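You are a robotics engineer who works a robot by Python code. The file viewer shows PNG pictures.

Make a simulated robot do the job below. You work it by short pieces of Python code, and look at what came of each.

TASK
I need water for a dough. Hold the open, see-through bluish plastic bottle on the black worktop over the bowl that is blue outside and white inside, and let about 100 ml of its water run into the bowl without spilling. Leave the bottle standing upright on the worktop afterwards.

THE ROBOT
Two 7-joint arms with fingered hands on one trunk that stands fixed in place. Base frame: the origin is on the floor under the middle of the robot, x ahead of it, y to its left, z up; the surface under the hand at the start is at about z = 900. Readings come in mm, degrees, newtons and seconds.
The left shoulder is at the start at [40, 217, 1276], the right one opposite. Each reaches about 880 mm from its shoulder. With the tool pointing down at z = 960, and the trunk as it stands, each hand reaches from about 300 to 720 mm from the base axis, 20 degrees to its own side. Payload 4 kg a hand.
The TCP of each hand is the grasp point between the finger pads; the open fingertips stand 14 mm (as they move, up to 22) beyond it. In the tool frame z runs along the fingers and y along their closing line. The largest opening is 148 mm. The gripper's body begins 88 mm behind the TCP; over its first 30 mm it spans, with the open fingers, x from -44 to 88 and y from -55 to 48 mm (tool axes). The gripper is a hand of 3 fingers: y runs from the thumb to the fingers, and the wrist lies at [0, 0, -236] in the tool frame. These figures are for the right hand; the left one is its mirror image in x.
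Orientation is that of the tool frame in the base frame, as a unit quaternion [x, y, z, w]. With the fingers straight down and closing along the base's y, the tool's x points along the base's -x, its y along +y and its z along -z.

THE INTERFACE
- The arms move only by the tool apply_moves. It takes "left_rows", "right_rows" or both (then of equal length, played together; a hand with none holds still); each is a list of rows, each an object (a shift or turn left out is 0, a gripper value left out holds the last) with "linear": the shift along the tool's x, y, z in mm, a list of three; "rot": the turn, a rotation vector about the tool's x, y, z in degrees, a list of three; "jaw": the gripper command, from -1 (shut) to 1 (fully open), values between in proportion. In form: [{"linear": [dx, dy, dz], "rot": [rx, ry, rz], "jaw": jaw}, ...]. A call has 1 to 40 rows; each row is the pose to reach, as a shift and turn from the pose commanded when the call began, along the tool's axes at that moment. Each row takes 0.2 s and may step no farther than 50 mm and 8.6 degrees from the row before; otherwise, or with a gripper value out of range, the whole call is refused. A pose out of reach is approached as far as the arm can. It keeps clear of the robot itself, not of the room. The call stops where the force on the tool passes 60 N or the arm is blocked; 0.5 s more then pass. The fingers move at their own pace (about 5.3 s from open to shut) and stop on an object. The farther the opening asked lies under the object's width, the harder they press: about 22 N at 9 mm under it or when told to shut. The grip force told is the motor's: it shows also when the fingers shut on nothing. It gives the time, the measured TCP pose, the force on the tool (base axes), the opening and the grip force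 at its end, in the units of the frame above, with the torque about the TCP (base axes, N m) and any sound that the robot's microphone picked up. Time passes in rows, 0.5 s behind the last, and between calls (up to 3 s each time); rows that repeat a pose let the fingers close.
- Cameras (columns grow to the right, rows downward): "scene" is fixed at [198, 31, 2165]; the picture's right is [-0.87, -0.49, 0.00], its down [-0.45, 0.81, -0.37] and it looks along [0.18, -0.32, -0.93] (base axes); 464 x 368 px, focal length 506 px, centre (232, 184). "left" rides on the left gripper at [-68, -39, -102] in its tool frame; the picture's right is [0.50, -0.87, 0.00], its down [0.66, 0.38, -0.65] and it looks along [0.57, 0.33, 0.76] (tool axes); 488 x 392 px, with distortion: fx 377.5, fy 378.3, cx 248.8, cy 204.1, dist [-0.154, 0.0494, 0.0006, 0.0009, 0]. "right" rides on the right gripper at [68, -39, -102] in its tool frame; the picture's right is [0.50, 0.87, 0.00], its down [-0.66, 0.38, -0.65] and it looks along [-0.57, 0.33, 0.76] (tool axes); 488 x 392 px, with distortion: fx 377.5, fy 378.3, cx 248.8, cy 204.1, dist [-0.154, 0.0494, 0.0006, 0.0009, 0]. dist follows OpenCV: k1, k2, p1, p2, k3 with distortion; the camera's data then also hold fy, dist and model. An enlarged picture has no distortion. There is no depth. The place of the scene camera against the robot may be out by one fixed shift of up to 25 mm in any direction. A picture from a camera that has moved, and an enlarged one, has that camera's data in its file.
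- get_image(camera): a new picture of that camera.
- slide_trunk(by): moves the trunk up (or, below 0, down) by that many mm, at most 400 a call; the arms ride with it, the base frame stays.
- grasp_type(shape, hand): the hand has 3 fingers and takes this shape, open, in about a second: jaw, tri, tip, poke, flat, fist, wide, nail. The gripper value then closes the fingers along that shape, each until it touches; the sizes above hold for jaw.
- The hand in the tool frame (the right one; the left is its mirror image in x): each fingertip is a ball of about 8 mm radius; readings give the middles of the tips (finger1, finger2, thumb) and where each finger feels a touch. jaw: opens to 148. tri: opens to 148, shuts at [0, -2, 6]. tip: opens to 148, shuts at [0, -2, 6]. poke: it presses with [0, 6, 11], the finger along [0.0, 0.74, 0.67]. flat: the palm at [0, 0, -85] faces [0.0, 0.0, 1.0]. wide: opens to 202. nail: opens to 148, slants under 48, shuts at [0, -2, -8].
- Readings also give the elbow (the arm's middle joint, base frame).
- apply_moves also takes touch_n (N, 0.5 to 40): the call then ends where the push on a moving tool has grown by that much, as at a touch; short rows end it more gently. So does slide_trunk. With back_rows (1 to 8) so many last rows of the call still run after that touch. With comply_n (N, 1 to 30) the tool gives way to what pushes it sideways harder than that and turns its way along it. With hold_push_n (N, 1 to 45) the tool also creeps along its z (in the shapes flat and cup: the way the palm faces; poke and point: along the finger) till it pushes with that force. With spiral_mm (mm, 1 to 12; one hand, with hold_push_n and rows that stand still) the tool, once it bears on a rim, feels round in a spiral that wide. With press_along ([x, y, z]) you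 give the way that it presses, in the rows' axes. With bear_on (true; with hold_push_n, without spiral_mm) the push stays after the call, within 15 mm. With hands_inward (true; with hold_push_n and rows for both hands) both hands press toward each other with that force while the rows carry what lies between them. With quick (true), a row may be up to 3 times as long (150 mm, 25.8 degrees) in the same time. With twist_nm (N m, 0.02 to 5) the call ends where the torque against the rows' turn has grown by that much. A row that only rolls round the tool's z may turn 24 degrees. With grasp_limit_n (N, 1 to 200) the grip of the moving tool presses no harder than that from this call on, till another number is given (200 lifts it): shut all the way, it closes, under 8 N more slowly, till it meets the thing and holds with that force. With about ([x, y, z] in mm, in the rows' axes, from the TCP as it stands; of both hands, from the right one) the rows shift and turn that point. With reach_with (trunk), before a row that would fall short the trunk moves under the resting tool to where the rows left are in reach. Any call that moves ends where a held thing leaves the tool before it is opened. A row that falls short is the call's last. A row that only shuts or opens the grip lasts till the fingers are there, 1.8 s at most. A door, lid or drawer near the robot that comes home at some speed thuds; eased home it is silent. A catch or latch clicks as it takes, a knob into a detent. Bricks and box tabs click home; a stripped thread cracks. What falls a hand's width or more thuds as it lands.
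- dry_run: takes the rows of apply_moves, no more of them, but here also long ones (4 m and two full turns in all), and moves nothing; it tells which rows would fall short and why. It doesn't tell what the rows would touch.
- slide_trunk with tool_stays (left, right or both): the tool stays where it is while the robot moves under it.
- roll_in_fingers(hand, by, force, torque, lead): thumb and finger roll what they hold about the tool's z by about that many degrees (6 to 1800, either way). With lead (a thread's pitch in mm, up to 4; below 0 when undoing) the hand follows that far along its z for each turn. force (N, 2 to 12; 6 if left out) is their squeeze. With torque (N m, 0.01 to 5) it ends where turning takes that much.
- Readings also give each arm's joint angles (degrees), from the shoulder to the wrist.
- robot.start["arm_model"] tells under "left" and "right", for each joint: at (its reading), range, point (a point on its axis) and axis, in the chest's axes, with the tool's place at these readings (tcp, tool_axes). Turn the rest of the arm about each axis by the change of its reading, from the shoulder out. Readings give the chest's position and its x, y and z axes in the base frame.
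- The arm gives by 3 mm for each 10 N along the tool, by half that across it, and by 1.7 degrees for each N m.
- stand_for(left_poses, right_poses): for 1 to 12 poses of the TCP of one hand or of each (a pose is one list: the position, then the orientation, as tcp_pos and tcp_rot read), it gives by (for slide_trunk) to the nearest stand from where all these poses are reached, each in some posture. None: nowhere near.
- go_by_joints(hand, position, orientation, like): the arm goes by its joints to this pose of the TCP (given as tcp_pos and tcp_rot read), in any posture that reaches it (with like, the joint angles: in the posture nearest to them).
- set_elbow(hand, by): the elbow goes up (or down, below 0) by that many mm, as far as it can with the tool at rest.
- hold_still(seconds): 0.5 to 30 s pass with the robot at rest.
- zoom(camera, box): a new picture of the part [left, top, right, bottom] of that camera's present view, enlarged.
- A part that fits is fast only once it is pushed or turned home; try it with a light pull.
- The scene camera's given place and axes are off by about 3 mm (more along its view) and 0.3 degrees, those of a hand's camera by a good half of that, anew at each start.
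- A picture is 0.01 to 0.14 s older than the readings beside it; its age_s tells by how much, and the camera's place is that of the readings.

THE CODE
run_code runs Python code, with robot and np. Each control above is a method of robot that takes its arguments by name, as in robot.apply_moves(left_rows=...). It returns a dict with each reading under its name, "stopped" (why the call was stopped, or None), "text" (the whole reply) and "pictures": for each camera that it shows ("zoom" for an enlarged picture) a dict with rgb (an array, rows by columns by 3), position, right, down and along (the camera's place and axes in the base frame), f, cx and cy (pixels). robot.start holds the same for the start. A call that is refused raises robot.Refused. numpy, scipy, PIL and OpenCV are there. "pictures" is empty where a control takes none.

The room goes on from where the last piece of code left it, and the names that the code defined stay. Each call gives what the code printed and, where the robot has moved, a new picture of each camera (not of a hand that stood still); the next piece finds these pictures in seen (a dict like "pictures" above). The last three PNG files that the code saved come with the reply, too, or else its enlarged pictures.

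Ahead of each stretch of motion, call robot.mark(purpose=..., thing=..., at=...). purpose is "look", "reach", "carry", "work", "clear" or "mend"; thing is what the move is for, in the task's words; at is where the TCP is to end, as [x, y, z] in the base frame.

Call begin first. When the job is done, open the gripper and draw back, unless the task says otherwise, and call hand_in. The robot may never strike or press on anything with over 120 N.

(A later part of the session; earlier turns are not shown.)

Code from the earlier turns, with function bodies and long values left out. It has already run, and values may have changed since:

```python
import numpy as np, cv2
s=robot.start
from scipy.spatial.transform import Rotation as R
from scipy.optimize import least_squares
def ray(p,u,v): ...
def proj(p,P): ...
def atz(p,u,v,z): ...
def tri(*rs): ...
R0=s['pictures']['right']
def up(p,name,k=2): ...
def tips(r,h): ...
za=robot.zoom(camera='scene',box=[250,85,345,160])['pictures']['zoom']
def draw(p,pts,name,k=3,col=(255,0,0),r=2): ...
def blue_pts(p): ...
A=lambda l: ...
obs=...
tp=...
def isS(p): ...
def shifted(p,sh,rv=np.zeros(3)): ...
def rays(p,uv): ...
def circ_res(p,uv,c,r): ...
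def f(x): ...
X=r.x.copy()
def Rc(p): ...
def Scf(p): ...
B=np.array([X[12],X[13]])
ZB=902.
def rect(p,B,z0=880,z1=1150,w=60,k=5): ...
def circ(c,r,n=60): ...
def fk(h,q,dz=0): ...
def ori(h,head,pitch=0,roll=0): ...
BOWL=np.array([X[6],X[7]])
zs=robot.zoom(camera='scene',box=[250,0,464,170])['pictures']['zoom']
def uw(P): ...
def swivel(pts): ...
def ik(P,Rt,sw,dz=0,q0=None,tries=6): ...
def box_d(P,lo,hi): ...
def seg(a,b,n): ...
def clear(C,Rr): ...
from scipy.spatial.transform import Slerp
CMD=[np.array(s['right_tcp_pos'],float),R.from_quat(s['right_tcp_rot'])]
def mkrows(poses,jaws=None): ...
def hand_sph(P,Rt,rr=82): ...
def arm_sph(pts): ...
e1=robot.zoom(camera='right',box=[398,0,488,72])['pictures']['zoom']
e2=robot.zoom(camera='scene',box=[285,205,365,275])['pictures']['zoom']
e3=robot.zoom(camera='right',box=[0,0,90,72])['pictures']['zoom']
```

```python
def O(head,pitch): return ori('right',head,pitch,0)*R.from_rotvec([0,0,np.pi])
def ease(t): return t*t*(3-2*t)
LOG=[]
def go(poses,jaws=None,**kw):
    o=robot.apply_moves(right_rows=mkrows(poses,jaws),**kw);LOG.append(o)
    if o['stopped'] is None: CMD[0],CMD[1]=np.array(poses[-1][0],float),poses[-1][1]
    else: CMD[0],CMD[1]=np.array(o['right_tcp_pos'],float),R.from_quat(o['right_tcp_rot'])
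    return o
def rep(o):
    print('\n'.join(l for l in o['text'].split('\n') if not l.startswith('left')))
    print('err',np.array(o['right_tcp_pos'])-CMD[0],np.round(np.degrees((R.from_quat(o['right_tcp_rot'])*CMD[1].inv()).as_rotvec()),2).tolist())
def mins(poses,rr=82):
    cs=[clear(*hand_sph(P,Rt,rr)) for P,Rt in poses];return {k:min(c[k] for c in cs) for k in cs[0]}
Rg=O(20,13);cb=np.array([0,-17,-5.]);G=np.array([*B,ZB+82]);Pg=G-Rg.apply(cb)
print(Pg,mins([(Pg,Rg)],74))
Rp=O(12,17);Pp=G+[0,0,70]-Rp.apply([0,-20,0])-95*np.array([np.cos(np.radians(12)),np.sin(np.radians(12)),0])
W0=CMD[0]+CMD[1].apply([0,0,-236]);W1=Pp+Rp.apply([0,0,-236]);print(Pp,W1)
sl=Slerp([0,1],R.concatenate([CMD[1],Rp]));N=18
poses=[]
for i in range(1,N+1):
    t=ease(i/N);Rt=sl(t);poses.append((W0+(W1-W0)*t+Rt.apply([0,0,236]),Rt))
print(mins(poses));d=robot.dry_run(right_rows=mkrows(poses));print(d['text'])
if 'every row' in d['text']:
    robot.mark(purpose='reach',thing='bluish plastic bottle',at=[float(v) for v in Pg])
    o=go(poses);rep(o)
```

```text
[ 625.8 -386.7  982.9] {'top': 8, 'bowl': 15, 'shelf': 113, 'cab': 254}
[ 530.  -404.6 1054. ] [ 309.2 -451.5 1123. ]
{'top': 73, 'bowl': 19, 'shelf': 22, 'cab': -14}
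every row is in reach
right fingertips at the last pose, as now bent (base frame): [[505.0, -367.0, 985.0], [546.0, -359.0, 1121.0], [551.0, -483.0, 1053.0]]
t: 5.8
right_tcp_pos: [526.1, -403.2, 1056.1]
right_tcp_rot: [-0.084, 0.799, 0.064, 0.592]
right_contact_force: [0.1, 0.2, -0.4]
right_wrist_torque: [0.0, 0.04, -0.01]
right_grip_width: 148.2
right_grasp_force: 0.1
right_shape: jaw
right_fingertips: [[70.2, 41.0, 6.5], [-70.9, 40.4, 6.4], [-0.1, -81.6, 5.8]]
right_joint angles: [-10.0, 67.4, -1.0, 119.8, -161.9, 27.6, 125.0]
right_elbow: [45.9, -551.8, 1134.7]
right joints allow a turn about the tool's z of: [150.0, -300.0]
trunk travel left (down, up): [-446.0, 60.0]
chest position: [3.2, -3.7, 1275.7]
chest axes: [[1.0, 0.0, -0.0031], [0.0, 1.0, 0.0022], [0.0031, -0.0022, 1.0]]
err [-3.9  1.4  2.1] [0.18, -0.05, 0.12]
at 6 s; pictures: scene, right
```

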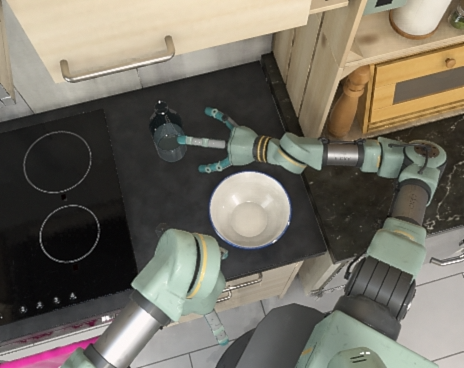

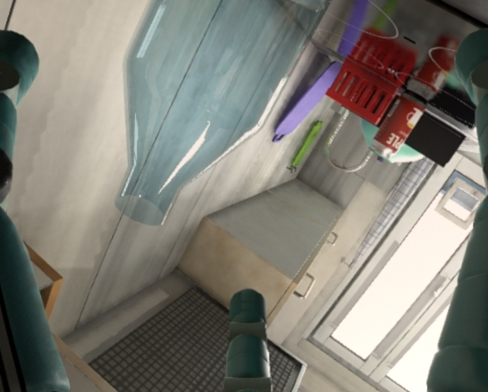

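```python
H1=seen['right'];S1=seen['scene']
prof=[(0,39),(4,40.3),(76,38.8),(146,42),(200,17),(225,17)]
def bpts(base,axis,prof=prof):
    Rb=R.align_vectors([axis],[[0,0,1]])[0]
    return np.vstack([base+Rb.apply(circ([0,0,h],rr)) for h,rr in prof])
h1=robot.zoom(camera='right',box=[70,0,370,240])['pictures']['zoom']
draw(h1,bpts(np.array([*B,ZB]),[0,0,1]),'a.png')
s1=robot.zoom(camera='scene',box=[140,60,370,240])['pictures']['zoom'];draw(Scf(s1),tips(o,'right'),'b.png')
qn=np.array(o['right_joint angles']);p_,R_,pts=fk('right',qn);print(p_,swivel(pts),pts[3])
def pour_pose(th,psi,lip,pitch=13,gam=0):
    m=np.array([np.cos(np.radians(psi)),np.sin(np.radians(psi)),0]);ax=np.cross([0,0,1],m)
    Rt=R.from_rotvec(ax*np.radians(th))*O(psi-90+gam,pitch);a=R.from_rotvec(ax*np.radians(th)).apply([0,0,1])
    return lip-a*143-Rt.apply(cb),Rt
for sw in(40,55,70,85,100):
    print(sw)
    q=qn
    for P,Rt in[(Pp,Rp),(Pg,Rg),pour_pose(30,95,np.array([420,-380,1160])),pour_pose(60,92,np.array([355,-340,1100])),pour_pose(88,92,np.array([350,-335,1055]))]:
        q_=ik(P,Rt,sw,0,q)
        if q_ is not None:q=q_;pts=fk('right',q)[2];print('  ',q,pts[3],clear(*arm_sph(pts)))
        else: print('   None')
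```

```text
[ 524.1 -402.4 1058.1] 80.11518332384857 [  44.5 -554.5 1132.2]
40
   [  -1.3   38.1   18.9  118.2 -142.    57.8   66.3] [  61.6 -450.4  994.1] {'top': 42, 'bowl': 73, 'shelf': 84, 'cab': 188}
   [  13.1   36.2    2.3   88.4 -113.    40.1   37.9] [ 135.2 -434.2  996.5] {'top': 45, 'bowl': 3, 'shelf': 78, 'cab': 266}
   [ -20.7   24.    32.4  130.2 -148.    46.8   39.4] [ -52.6 -380.6  961.1] {'top': 9, 'bowl': 76, 'shelf': 133, 'cab': 271}
   [ -28.4   11.3   40.2  132.5 -138.    37.2   -1.3] [-109.2 -308.2  953.6] {'top': 2, 'bowl': 103, 'shelf': 184, 'cab': 329}
   [ -28.1   11.3   42.8  130.  -127.    30.6  -35.1] [-108.1 -309.   953.4] {'top': 1, 'bowl': 110, 'shelf': 177, 'cab': 329}
55
   [  -5.3   48.8   11.6  118.2 -142.2   44.6   82.8] [  47.  -496.4 1038.5] {'top': 87, 'bowl': 89, 'shelf': 77, 'cab': 188}
   [  13.9   45.3  -10.2   88.4 -103.6   26.7   45.6] [ 130.8 -473.1 1030. ] {'top': 78, 'bowl': 18, 'shelf': 59, 'cab': 266}
   [ -27.3   34.2   26.2  130.2 -158.5   36.1   62.4] [ -71.5 -433.8 1001.9] {'top': 50, 'bowl': 76, 'shelf': 133, 'cab': 271}
   [ -35.8   20.8   33.   132.5 -154.3   25.5   26.2] [-136.3 -362.5  989.1] {'top': 37, 'bowl': 103, 'shelf': 184, 'cab': 329}
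   [ -35.8   20.4   35.5  130.  -146.3   17.2   -4.4] [-137.5 -361.   989. ] {'top': 37, 'bowl': 110, 'shelf': 177, 'cab': 329}
70
   [  -7.8   59.9    3.5  118.3 -149.4   33.   104.4] [  44.5 -534.3 1092. ] {'top': 140, 'bowl': 97, 'shelf': 70, 'cab': 188}
   [ 18.2  53.9 -25.5  88.4 -92.8  13.2  51.2] [ 135.6 -505.  1070.2] {'top': 96, 'bowl': 27, 'shelf': 42, 'cab': 257}
   None
   [-42.3  31.1  26.6 132.5  -0.2 -21.2 -99.4] [-146.5 -417.4 1031.6] {'top': 79, 'bowl': 103, 'shelf': 184, 'cab': 329}
   [ -42.7   30.3   29.1  130.   -18.5  -14.5 -111.7] [-150.3 -414.2 1031.9] {'top': 78, 'bowl': 110, 'shelf': 177, 'cab': 329}
85
   [ -6.9  71.   -7.4 118.3  23.3 -25.  -31.1] [  54.2 -561.6 1150.9] {'top': 183, 'bowl': 97, 'shelf': 61, 'cab': 188}
   [ 28.1  61.3 -45.8  88.4  20.    1.2 -46.2] [ 149.2 -527.5 1114.5] {'top': 96, 'bowl': 27, 'shelf': 27, 'cab': 215}
   [-39.   56.1  15.7 130.2 -10.5 -31.9 -38.2] [ -62.1 -525.2 1104.9] {'top': 133, 'bowl': 76, 'shelf': 133, 'cab': 271}
   [-48.2  41.9  20.8 132.5 -31.9 -28.1 -59.4] [-139.2 -469.2 1078.5] {'top': 100, 'bowl': 103, 'shelf': 184, 'cab': 329}
   [-49.1  40.8  23.4 130.  -49.8 -25.9 -70.2] [-145.5 -465.1 1079.1] {'top': 95, 'bowl': 110, 'shelf': 177, 'cab': 329}
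100
   [  9.5  81.5 -33.4 118.2  -8.4 -24.6   8.1] [  75.6 -576.3 1211.1] {'top': 183, 'bowl': 97, 'shelf': 54, 'cab': 162}
   [ 45.7  65.9 -73.6  88.4 -86.4 -14.   77.2] [ 170.8 -539.2 1159.8] {'top': 96, 'bowl': 27, 'shelf': 15, 'cab': 164}
   [-44.8  67.5  11.4 130.2 132.1  40.2 148.6] [ -34.3 -557.2 1160.1] {'top': 133, 'bowl': 76, 'shelf': 133, 'cab': 265}
   [-53.6  53.1  15.6 132.5 115.   40.9 123.4] [-114.8 -514.4 1126.5] {'top': 100, 'bowl': 103, 'shelf': 184, 'cab': 329}
   [-55.1  51.7  18.4 130.  103.1  41.  107.3] [-123.7 -510.1 1127.5] {'top': 95, 'bowl': 110, 'shelf': 177, 'cab': 329}
at 6 s; pictures: a.png, b.png
```

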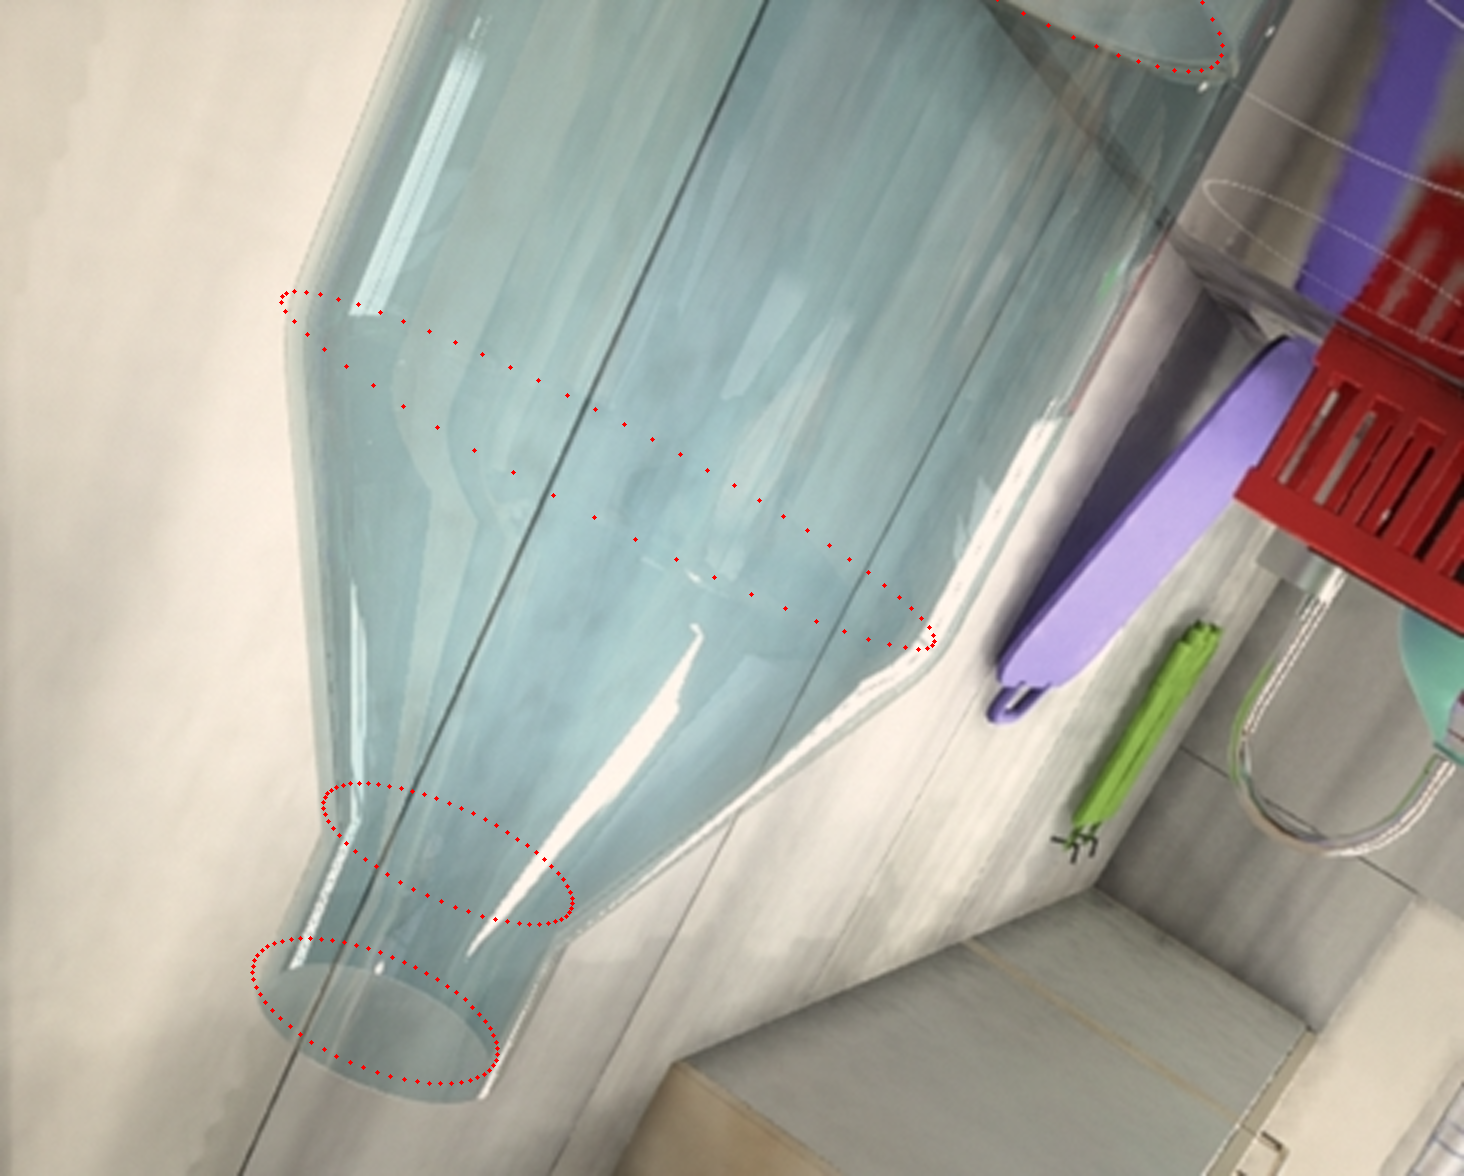

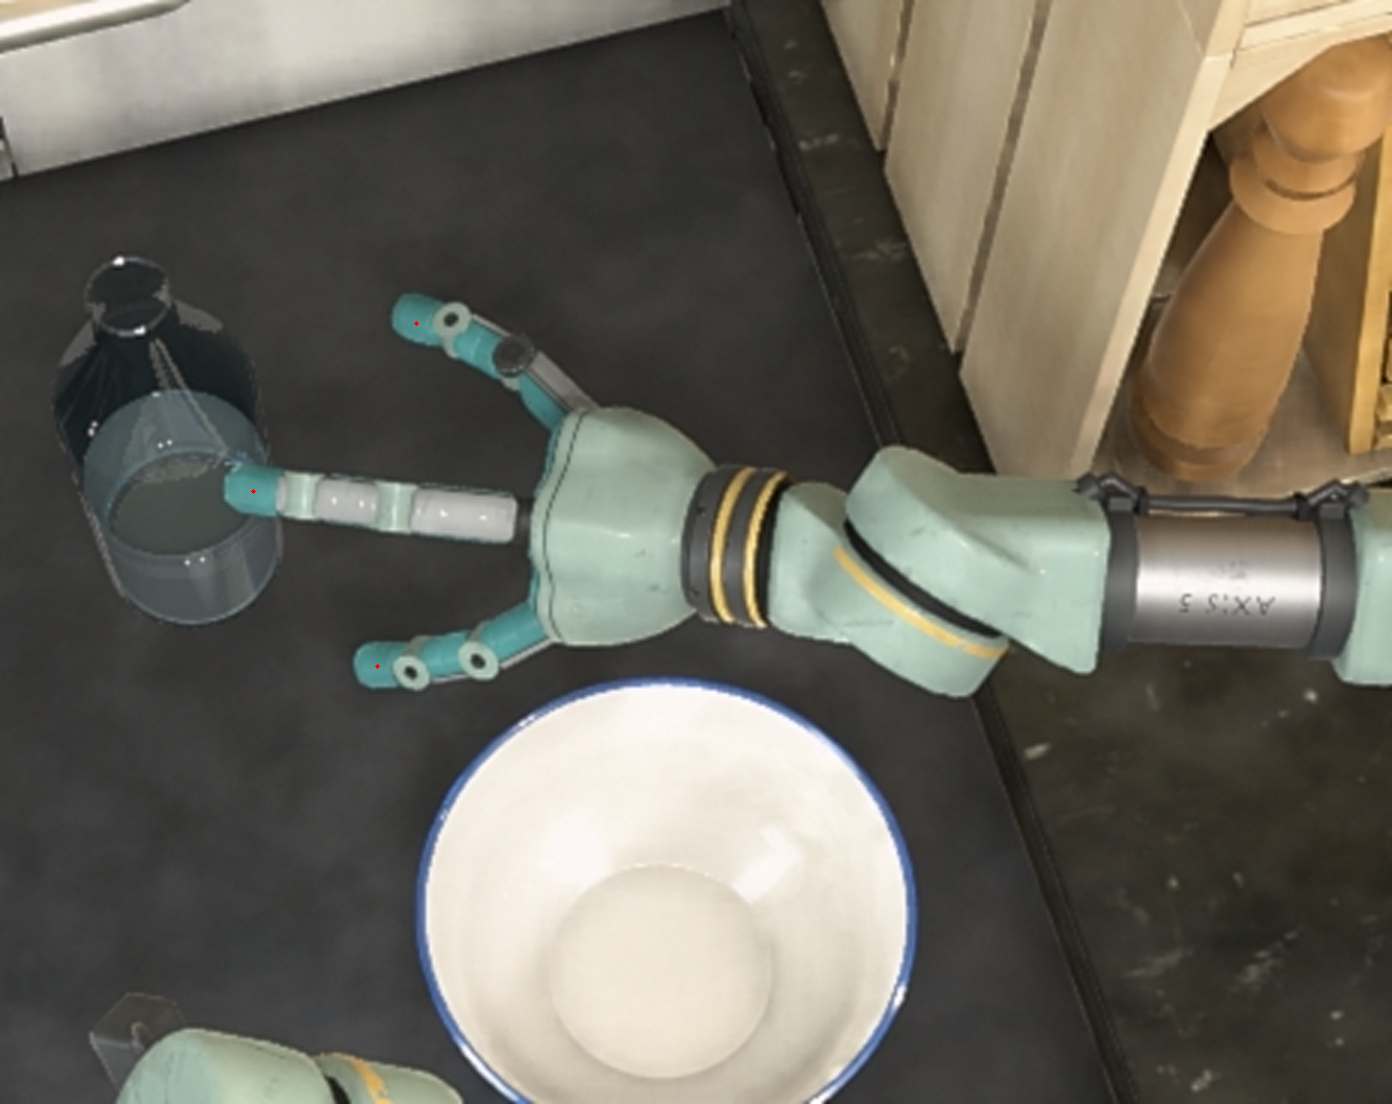

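```python
def hcam(p,Rt,x):
    return shifted(p,Rt.apply(x[:3]),Rt.apply(x[3:6]))
Rt0=R.from_quat(s['right_tcp_rot']);Rt1=R.from_quat(o['right_tcp_rot'])
mouth1=A([(256,990),(275,968),(320,963),(380,975),(440,1008),(480,1055),(483,1095),(440,1104),(380,1092),(310,1058),(270,1022)])
sil1=A([(405,0),(350,135),(297,265),(945,640),(1075,405),(1180,205)])
neck1=A([(315,850),(280,930),(555,955),(510,1050)])
tp2=tp+[(s1,tips(o,'right')[2],A([414,318])),(s1,tips(o,'right')[1],A([248,488])),(s1,tips(o,'right')[0],A([376,664]))]
def sil_res(p,uv,c):
    d=rays(p,uv);h=np.linalg.norm(d[:,:2],axis=1);v=c-p['position'][:2]
    dist=np.abs(d[:,0]*v[1]-d[:,1]*v[0])/h;z=p['position'][2]+(d[:,:2]@v)/h**2*d[:,2];return dist,z
def f2(x):
    sh=x[:3];rv=x[3:6];o_=[]
    C={'rim':([x[6],x[7],x[8]],x[9]),'bb':([x[6],x[7],x[10]],x[11]),'mouth':([x[12],x[13],x[14]],x[15]),'water':([x[12],x[13],x[16]],x[17]),'base':([x[12],x[13],x[18]],x[19])}
    for k,l in obs.items():
        for p,uv in l:
            q=shifted(p,sh,rv) if isS(p) else hcam(p,Rt0,x[20:])
            o_+=list(circ_res(q,uv,np.array(C[k][0]),C[k][1])*np.sqrt(10/max(10,len(uv)))/0.5)
    q=hcam(h1,Rt1,x[20:]);o_+=list(circ_res(q,mouth1,np.array(C['mouth'][0]),x[15]+.7)/.6)
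    d,z=sil_res(q,sil1,x[12:14]);o_+=list((d-x[26]-x[27]*(z-1000))/.3)
    d,z=sil_res(q,neck1,x[12:14]);o_+=list((d-x[15]-.8)/.3)
    for p,P,uv in tp2:
        o_+=list((proj(shifted(p,sh,rv),P)[0]-uv)/p['f']*950/1.5)
    o_+=list(sh/15)+list(rv/0.25)+list(x[20:23]/1.5)+list(x[23:26]/0.15)
    return np.array(o_)
r2=least_squares(f2,np.r_[X,41,0.01]);print(r2.x,r2.x[-1],r2.cost);print(np.sqrt(np.diag(np.linalg.inv(r2.jac.T@r2.jac))))
X=r2.x;SH,RV=X[:3],X[3:6];HC=X[20:26];B=X[12:14].copy();BOWL=X[6:8].copy()
q=hcam(h1,Rt1,HC)
print(sil_res(q,A([(288,295),(283,330),(295,500),(320,825),(935,660),(915,682),(740,810),(562,942)]),B))
```

```text
[  -4.    -0.1  -18.1    0.3    0.1   -0.1  346.7 -329.9  994.1   97.9  912.3   47.   622.6 -402.4 1132.1   15.9  984.8   38.5  910.5   38.7   -0.8
    1.5   -3.7   -0.2   -0.1    0.1   41.8    0. ] 0.010473138177652823 80.16041077710355
[1.7 1.7 2.4 0.1 0.1 0.1 0.6 0.7 1.5 0.3 1.7 0.2 0.5 0.9 1.1 0.1 1.3 0.1 1.6 0.4 0.8 0.9 1.1 0.1 0.1 0.1 0.3 0. ]
(array([42.3, 41.5, 34. , 17.2, 42.1, 41.2, 29.5, 16.8]), array([1049.5, 1053.2, 1070.4, 1107.7, 1051.8, 1055.4, 1080.9, 1108.7]))
at 6 s; pictures: none, as the robot has not moved
```

```python
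CMD[0]=np.array(o['right_tcp_pos'],float)
B=np.array([624.3,-403.2]);ZB=907.
Rg=O(20,13);G=np.array([*B,996.]);P1=G-Rg.apply([0,-19.5,-3.])
def bez(ps,t):
    ps=[np.array(p,float) for p in ps]
    while len(ps)>1: ps=[a+(b-a)*t for a,b in zip(ps,ps[1:])]
    return ps[0]
hd=np.array([np.cos(np.radians(19)),np.sin(np.radians(19)),0])
c0=CMD[0]+CMD[1].apply([0,-19.5,-3.]);sl=Slerp([0,1],R.concatenate([CMD[1],Rg]));N=10
poses=[]
for i in range(1,N+1):
    t=ease(i/N);Rt=sl(t);c=bez([c0,(c0+G)/2+[0,0,5],G],t);poses.append((c-Rt.apply([0,-19.5,-3.]),Rt))
    C,rr=hand_sph(*poses[-1],80);print(poses[-1][0],round((np.linalg.norm(C[:,:2]-B,axis=1)-rr-42).min(),1),clear(C,rr))
rest=[(P1+[0,0,60],Rg),pour_pose(20,100,np.array([470,-400,1190])),pour_pose(60,92,np.array([355,-340,1110])),pour_pose(90,92,np.array([350,-335,1060]))]
d=robot.dry_run(right_rows=mkrows(poses+rest));print(d['text'])
if 'every row' in d['text']:
    robot.mark(purpose='reach',thing='bluish plastic bottle',at=[float(v) for v in P1])
    o=go(poses,[1]*8+[.9,.9]);rep(o)
```

```text
[ 528.7 -402.7 1054.7] 39.8 {'top': 71, 'bowl': 20, 'shelf': 76, 'cab': 176}
[ 535.9 -401.2 1050.7] 35.1 {'top': 67, 'bowl': 24, 'shelf': 77, 'cab': 179}
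[ 546.5 -399.  1044.7] 28.8 {'top': 60, 'bowl': 32, 'shelf': 78, 'cab': 185}
[ 559.3 -396.4 1037. ] 22.1 {'top': 53, 'bowl': 37, 'shelf': 81, 'cab': 193}
[ 573.2 -393.5 1028.2] 16.3 {'top': 44, 'bowl': 35, 'shelf': 85, 'cab': 202}
[ 587.2 -390.6 1019. ] 11.6 {'top': 34, 'bowl': 35, 'shelf': 91, 'cab': 213}
[ 600.  -388.  1010.2] 8.3 {'top': 25, 'bowl': 32, 'shelf': 98, 'cab': 223}
[ 610.6 -385.9 1002.6] 8.1 {'top': 18, 'bowl': 28, 'shelf': 104, 'cab': 233}
[ 617.7 -384.4  997.3] 8.6 {'top': 12, 'bowl': 24, 'shelf': 109, 'cab': 239}
[ 620.4 -383.9  995.3] 7.5 {'top': 10, 'bowl': 23, 'shelf': 111, 'cab': 242}
every row is in reach
right fingertips at the last pose, as now bent (base frame): [[354.0, -551.0, 1001.0], [381.0, -411.0, 1001.0], [368.0, -481.0, 1124.0]]
t: 9.2
right_tcp_pos: [622.2, -383.2, 993.3]
right_tcp_rot: [-0.135, 0.77, 0.107, 0.614]
right_contact_force: [0.8, 0.7, -0.3]
right_wrist_torque: [-0.01, 0.01, 0.02]
right_grip_width: 139.9
right_grasp_force: 0.1
right_shape: jaw
right_fingertips: [[67.8, 39.1, 6.2], [-66.4, 39.3, 6.0], [0.3, -79.2, 5.8]]
right_joint angles: [24.4, 61.7, -39.8, 92.5, -128.2, 3.0, 100.0]
right_elbow: [139.7, -529.0, 1110.6]
right joints allow a turn about the tool's z of: [180.0, -310.0]
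trunk travel left (down, up): [-446.0, 60.0]
chest position: [4.0, -3.5, 1275.6]
chest axes: [[1.0, 0.0, -0.0037], [0.0, 1.0, 0.0021], [0.0037, -0.0021, 1.0]]
err [ 1.8  0.7 -2. ] [-0.01, -0.14, -0.16]
at 9 s; pictures: scene, right
```

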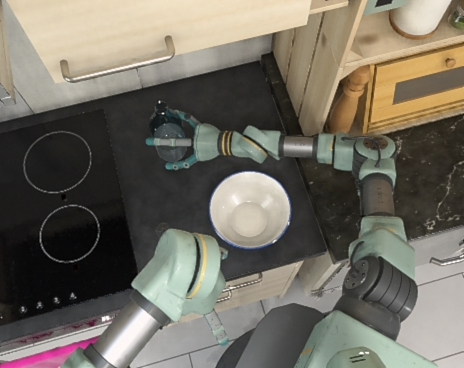

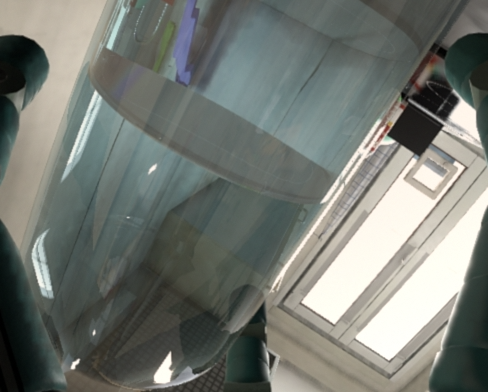

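```python
o2=o;Rt2=R.from_quat(o['right_tcp_rot']);P2=np.array(o['right_tcp_pos'])
h2=robot.zoom(camera='right',box=[0,0,488,392])['pictures']['zoom']
s2=robot.zoom(camera='scene',box=[130,90,240,180])['pictures']['zoom']
for p,oo in((R0,s),(h1,LOG[0]),(h2,o)):
    Rr=R.from_quat(oo['right_tcp_rot']);print(Rr.inv().apply(p['position']-oo['right_tcp_pos']),np.round(Rr.inv().apply(p['along']),4).tolist(),p['f'],p['cx'],p['cy'])
prof=[(0,39),(4,40.8),(75,38.8),(144,42.3),(200,17),(224,17)]
pts=np.vstack([bpts(np.array([*B,ZB]),[0,0,1],prof),tips(o,'right')])
draw(h2,pts,'a.png');draw(Scf(s2),pts,'b.png')
```

```text
[ 68.5 -40.  -98.8] [-0.5663, 0.3269, 0.7567] 377.5 248.8 204.1
[  68.8  -38.9 -101.2] [-0.5667, 0.3251, 0.7572] 571.2 293.3 334.6
[  68.   -39.8 -101.3] [-0.5652, 0.3279, 0.757] 340.6 249.9 204.7
at 9 s; pictures: a.png, b.png
```

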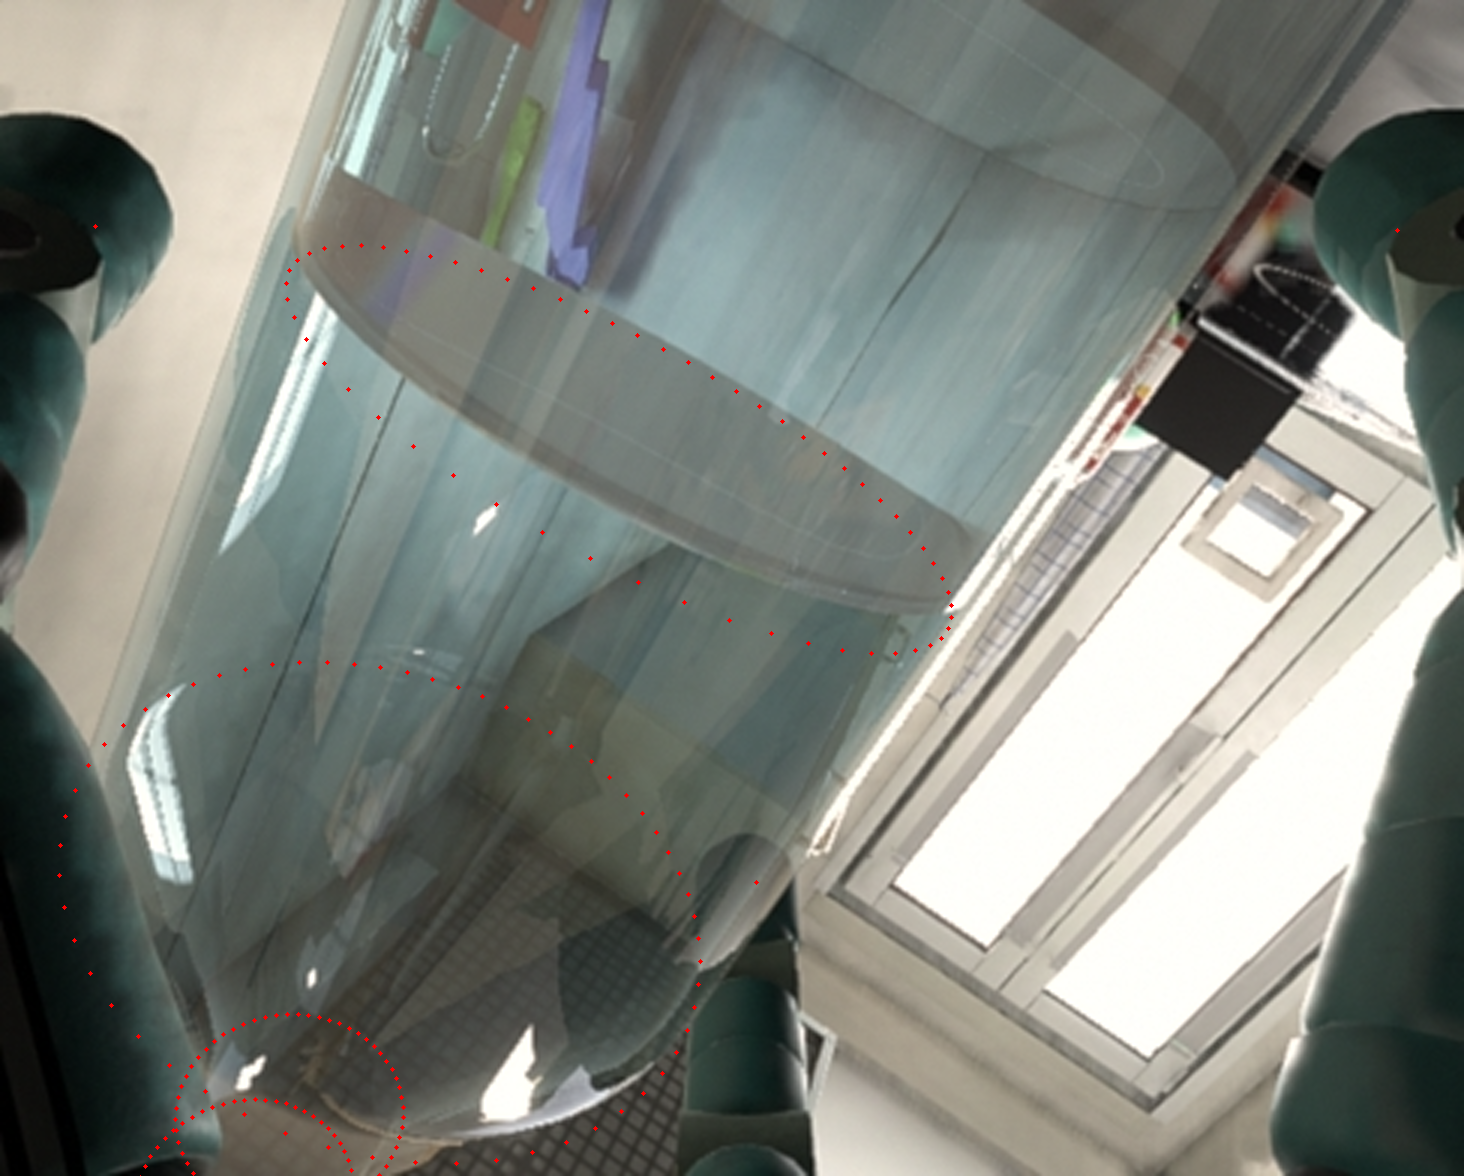

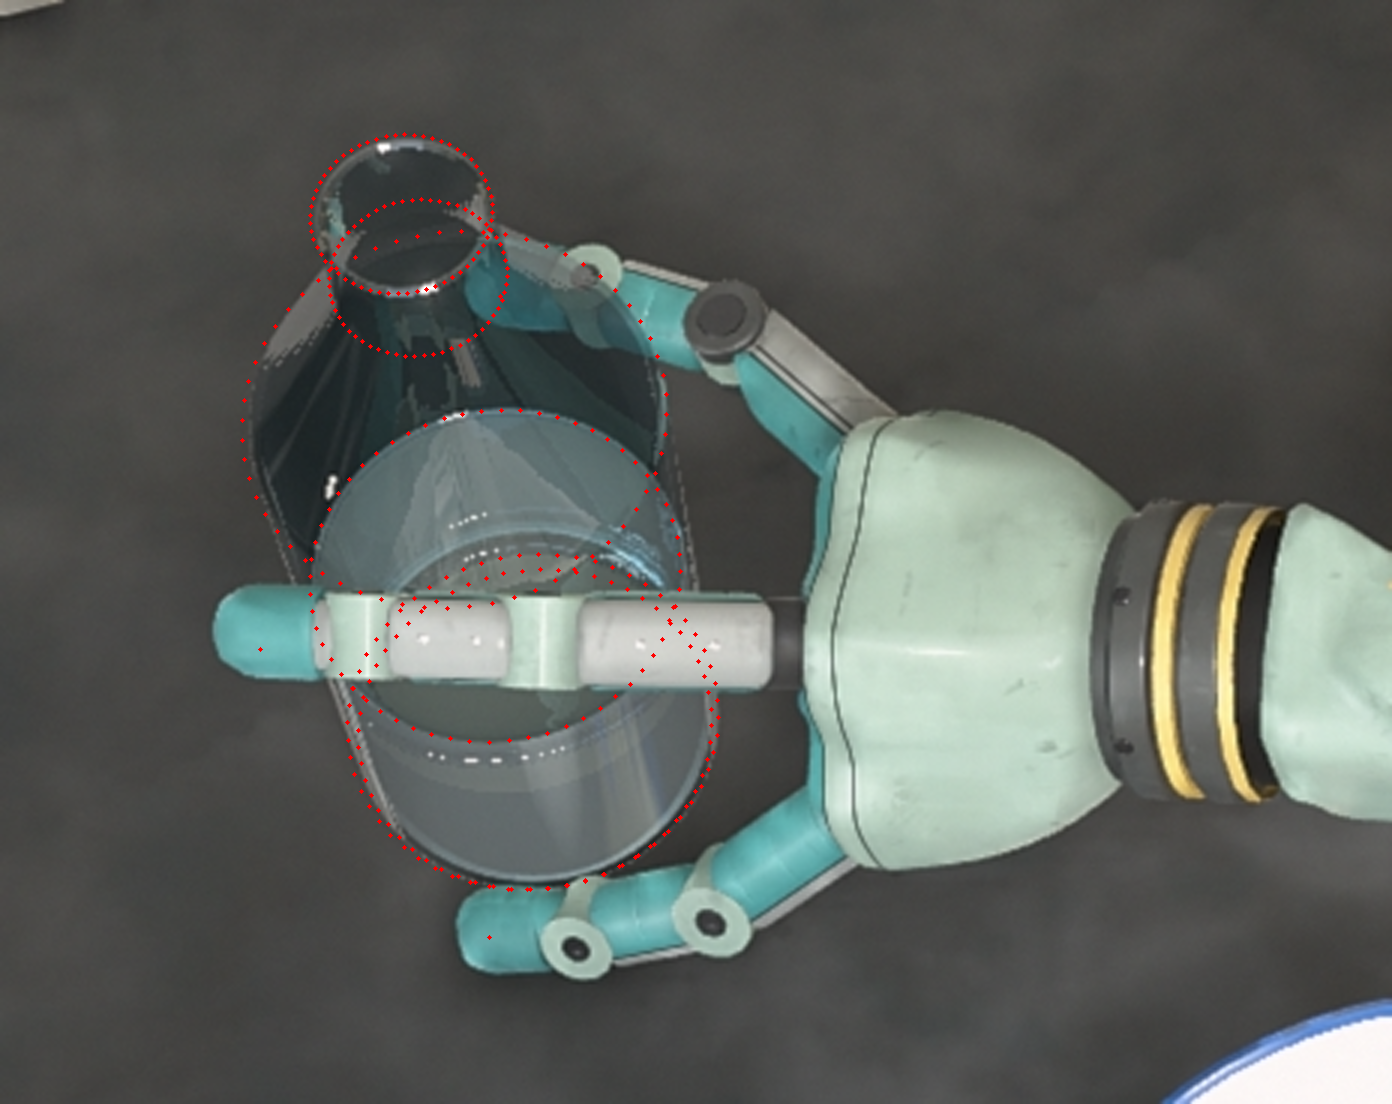

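```python
def toolcam(p):
    q=dict(p);q['position']=np.array([68,-39,-102.])
    for k,v in TC.items(): q[k]=v
    return q
TC={k:np.mean([R.from_quat(oo['right_tcp_rot']).inv().apply(p[k]) for p,oo in((R0,s),(h1,LOG[0]),(h2,o2))],0) for k in('right','down','along')}
silL=A([(347,0),(300,140),(258,268),(200,440),(150,590),(97,745)]);silR=A([(1418,0),(1295,160),(1190,305),(1000,565),(880,735),(815,828)])
q=dict(h2);q['position']=P2+Rt2.apply([68,-39,-102.])
def f3(x):
    d,z=sil_res(q,np.vstack([silL,silR]),x[:2]);return d-41.6-.0105*(z-1000)
r3=least_squares(f3,B);print(r3.x,r3.fun)
wat=A([(300,262),(365,340),(470,422),(600,505),(760,577),(880,610),(935,607),(345,172),(500,248),(700,355),(900,480)])
r4=least_squares(lambda x:np.array([np.min(np.linalg.norm(proj(q,circ([*r3.x,x[0]],x[1],2000))-w,axis=1)) for w in wat]),[978,38.8]);print(r4.x,r4.fun)
cnow=Rt2.inv().apply(np.array([*r3.x,P2[2]+1])-P2);print('bottle in tool',cnow)
dl=Rt2.apply([0,cnow[1]+16.6,0])+hd*(cnow[2]+5)+[0,0,-5];print(dl)
if np.linalg.norm(dl)<9:
    w0=robot.hold_still(seconds=1.5);rep(w0)
    Pg=CMD[0]+dl
    robot.mark(purpose='reach',thing='bluish plastic bottle',at=[float(v) for v in Pg])
    o=go([(CMD[0]+dl*.6,Rg),(Pg,Rg),(Pg,Rg)],[.82,.74,-1]);rep(o)
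```

```text
[ 626.  -402.1] [ 0.3  0.2  0.1 -0.1 -0.2 -0.3  0.8  0.2  0.1 -0.4 -0.4 -0.3]
[978.1  40.4] [1.1 0.4 0.3 0.9 0.5 0.1 2.1 8.5 4.  7.  1.8]
bottle in tool [ -0.3 -19.   -3. ]
[ 2.8 -1.6 -5. ]
t: 10.7
right_tcp_pos: [622.0, -383.2, 993.3]
right_tcp_rot: [-0.135, 0.771, 0.107, 0.614]
right_contact_force: [0.0, -0.5, 0.9]
right_mean force: [0.08, 0.18, -0.07]
right_wrist_torque: [0.01, 0.01, 0.02]
right_grip_width: 139.9
right_grasp_force: 0.1
right_shape: jaw
right_fingertips: [[67.8, 39.1, 6.2], [-66.4, 39.3, 6.0], [0.3, -79.2, 5.8]]
right_joint angles: [24.3, 61.7, -39.8, 92.5, -128.2, 3.0, 100.0]
right_elbow: [137.5, -530.8, 1111.3]
trunk travel left (down, up): [-446.0, 60.0]
chest position: [3.9, -3.5, 1275.6]
chest axes: [[1.0, 0.0, -0.0036], [0.0, 1.0, 0.0021], [0.0036, -0.0021, 1.0]]
err [ 1.6  0.7 -2. ] [-0.02, -0.07, -0.17]
t: 13.7
right_tcp_pos: [625.9, -386.1, 989.0]
right_tcp_rot: [-0.136, 0.77, 0.107, 0.614]
right_contact_force: [1.1, 0.1, 1.0]
right_wrist_torque: [-0.06, 0.08, 0.04]
right_grip_width: 84.4
right_grasp_force: 22.1
right_shape: jaw
right_fingertips: [[36.6, 28.9, 5.7], [-33.1, 24.6, 5.2], [0.4, -59.2, 5.3]]
right_touch: [[36.7, 24.5, 6.0], [-36.9, 22.1, -2.3], [-0.2, -54.8, 0.5]]
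right_joint angles: [26.2, 61.8, -42.6, 91.0, -127.1, 1.4, 100.1]
right_elbow: [144.9, -532.1, 1117.5]
right joints allow a turn about the tool's z of: [180.0, -310.0]
trunk travel left (down, up): [-446.0, 60.0]
chest position: [4.1, -3.5, 1275.6]
chest axes: [[1.0, 0.0, -0.0037], [0.0, 1.0, 0.0021], [0.0037, -0.0021, 1.0]]
err [ 2.8 -0.6 -1.3] [-0.08, -0.15, -0.07]
at 14 s; pictures: scene, right
```

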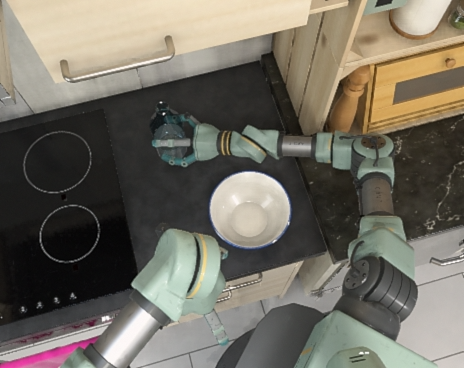

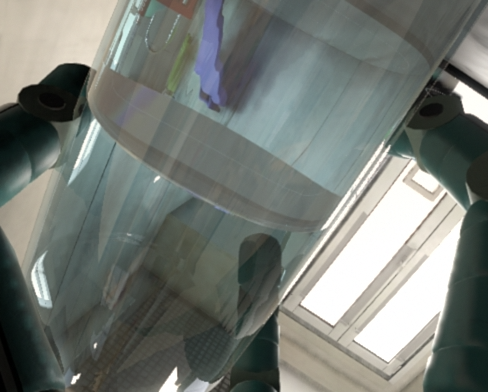

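```python
og=o;h3=robot.zoom(camera='right',box=[0,0,488,392])['pictures']['zoom']
s3=robot.zoom(camera='scene',box=[130,90,240,180])['pictures']['zoom']
PgC=CMD[0].copy()
PL=PgC+[-15,0,60]
robot.mark(purpose='carry',thing='bluish plastic bottle',at=[float(v) for v in PL])
N=7
o=go([(bez([PgC,PgC+[0,0,35],PL],ease(i/N)),Rg) for i in range(1,N+1)]);rep(o)
w1=robot.hold_still(seconds=3);rep(w1)
h4=robot.zoom(camera='right',box=[0,0,488,392])['pictures']['zoom']
s4=robot.zoom(camera='scene',box=[130,80,240,170])['pictures']['zoom']
up(h3,'a.png',3);up(h4,'b.png',3);up(s4,'c.png',3)
```

```text
t: 15.6
right_tcp_pos: [609.1, -386.2, 1049.4]
right_tcp_rot: [-0.134, 0.771, 0.108, 0.614]
right_contact_force: [0.2, 0.1, -3.4]
right_wrist_torque: [0.08, -0.01, 0.0]
right_grip_width: 83.5
right_grasp_force: 22.1
right_shape: jaw
right_fingertips: [[38.7, 25.9, 6.4], [-32.8, 23.0, 5.5], [0.7, -61.9, 5.0]]
right_touch: [[37.7, 21.2, 5.9], [-35.5, 19.9, -2.1], [0.1, -56.4, 1.6]]
right_joint angles: [20.6, 65.2, -30.0, 101.0, -130.4, 12.2, 100.4]
right_elbow: [124.4, -541.2, 1129.6]
right joints allow a turn about the tool's z of: [170.0, -310.0]
trunk travel left (down, up): [-446.0, 60.0]
chest position: [4.3, -4.0, 1275.6]
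chest axes: [[1.0, 0.0, -0.004], [0.0, 1.0, 0.0025], [0.004, -0.0025, 1.0]]
err [ 1.  -0.7 -0.9] [0.14, -0.04, -0.19]
t: 18.6
right_tcp_pos: [609.1, -386.1, 1049.5]
right_tcp_rot: [-0.134, 0.771, 0.108, 0.614]
right_contact_force: [-0.2, -0.1, -4.5]
right_mean force: [0.05, -0.2, -4.36]
right_wrist_torque: [0.05, 0.0, -0.03]
right_grip_width: 83.5
right_grasp_force: 22.3
right_shape: jaw
right_fingertips: [[38.7, 25.9, 6.4], [-32.8, 23.0, 5.5], [0.7, -61.9, 5.0]]
right_touch: [[37.6, 20.4, 6.1], [-36.1, 20.2, -2.6], [0.3, -57.0, 0.9]]
right_joint angles: [20.6, 65.2, -30.0, 101.0, -130.3, 12.2, 100.4]
right_elbow: [124.4, -541.2, 1129.6]
trunk travel left (down, up): [-446.0, 60.0]
chest position: [4.5, -4.0, 1275.6]
chest axes: [[1.0, 0.0, -0.0041], [0.0, 1.0, 0.0025], [0.0041, -0.0025, 1.0]]
err [ 1.  -0.6 -0.8] [0.14, -0.04, -0.19]
at 19 s; pictures: scene, right, a.png, b.png, c.png
```

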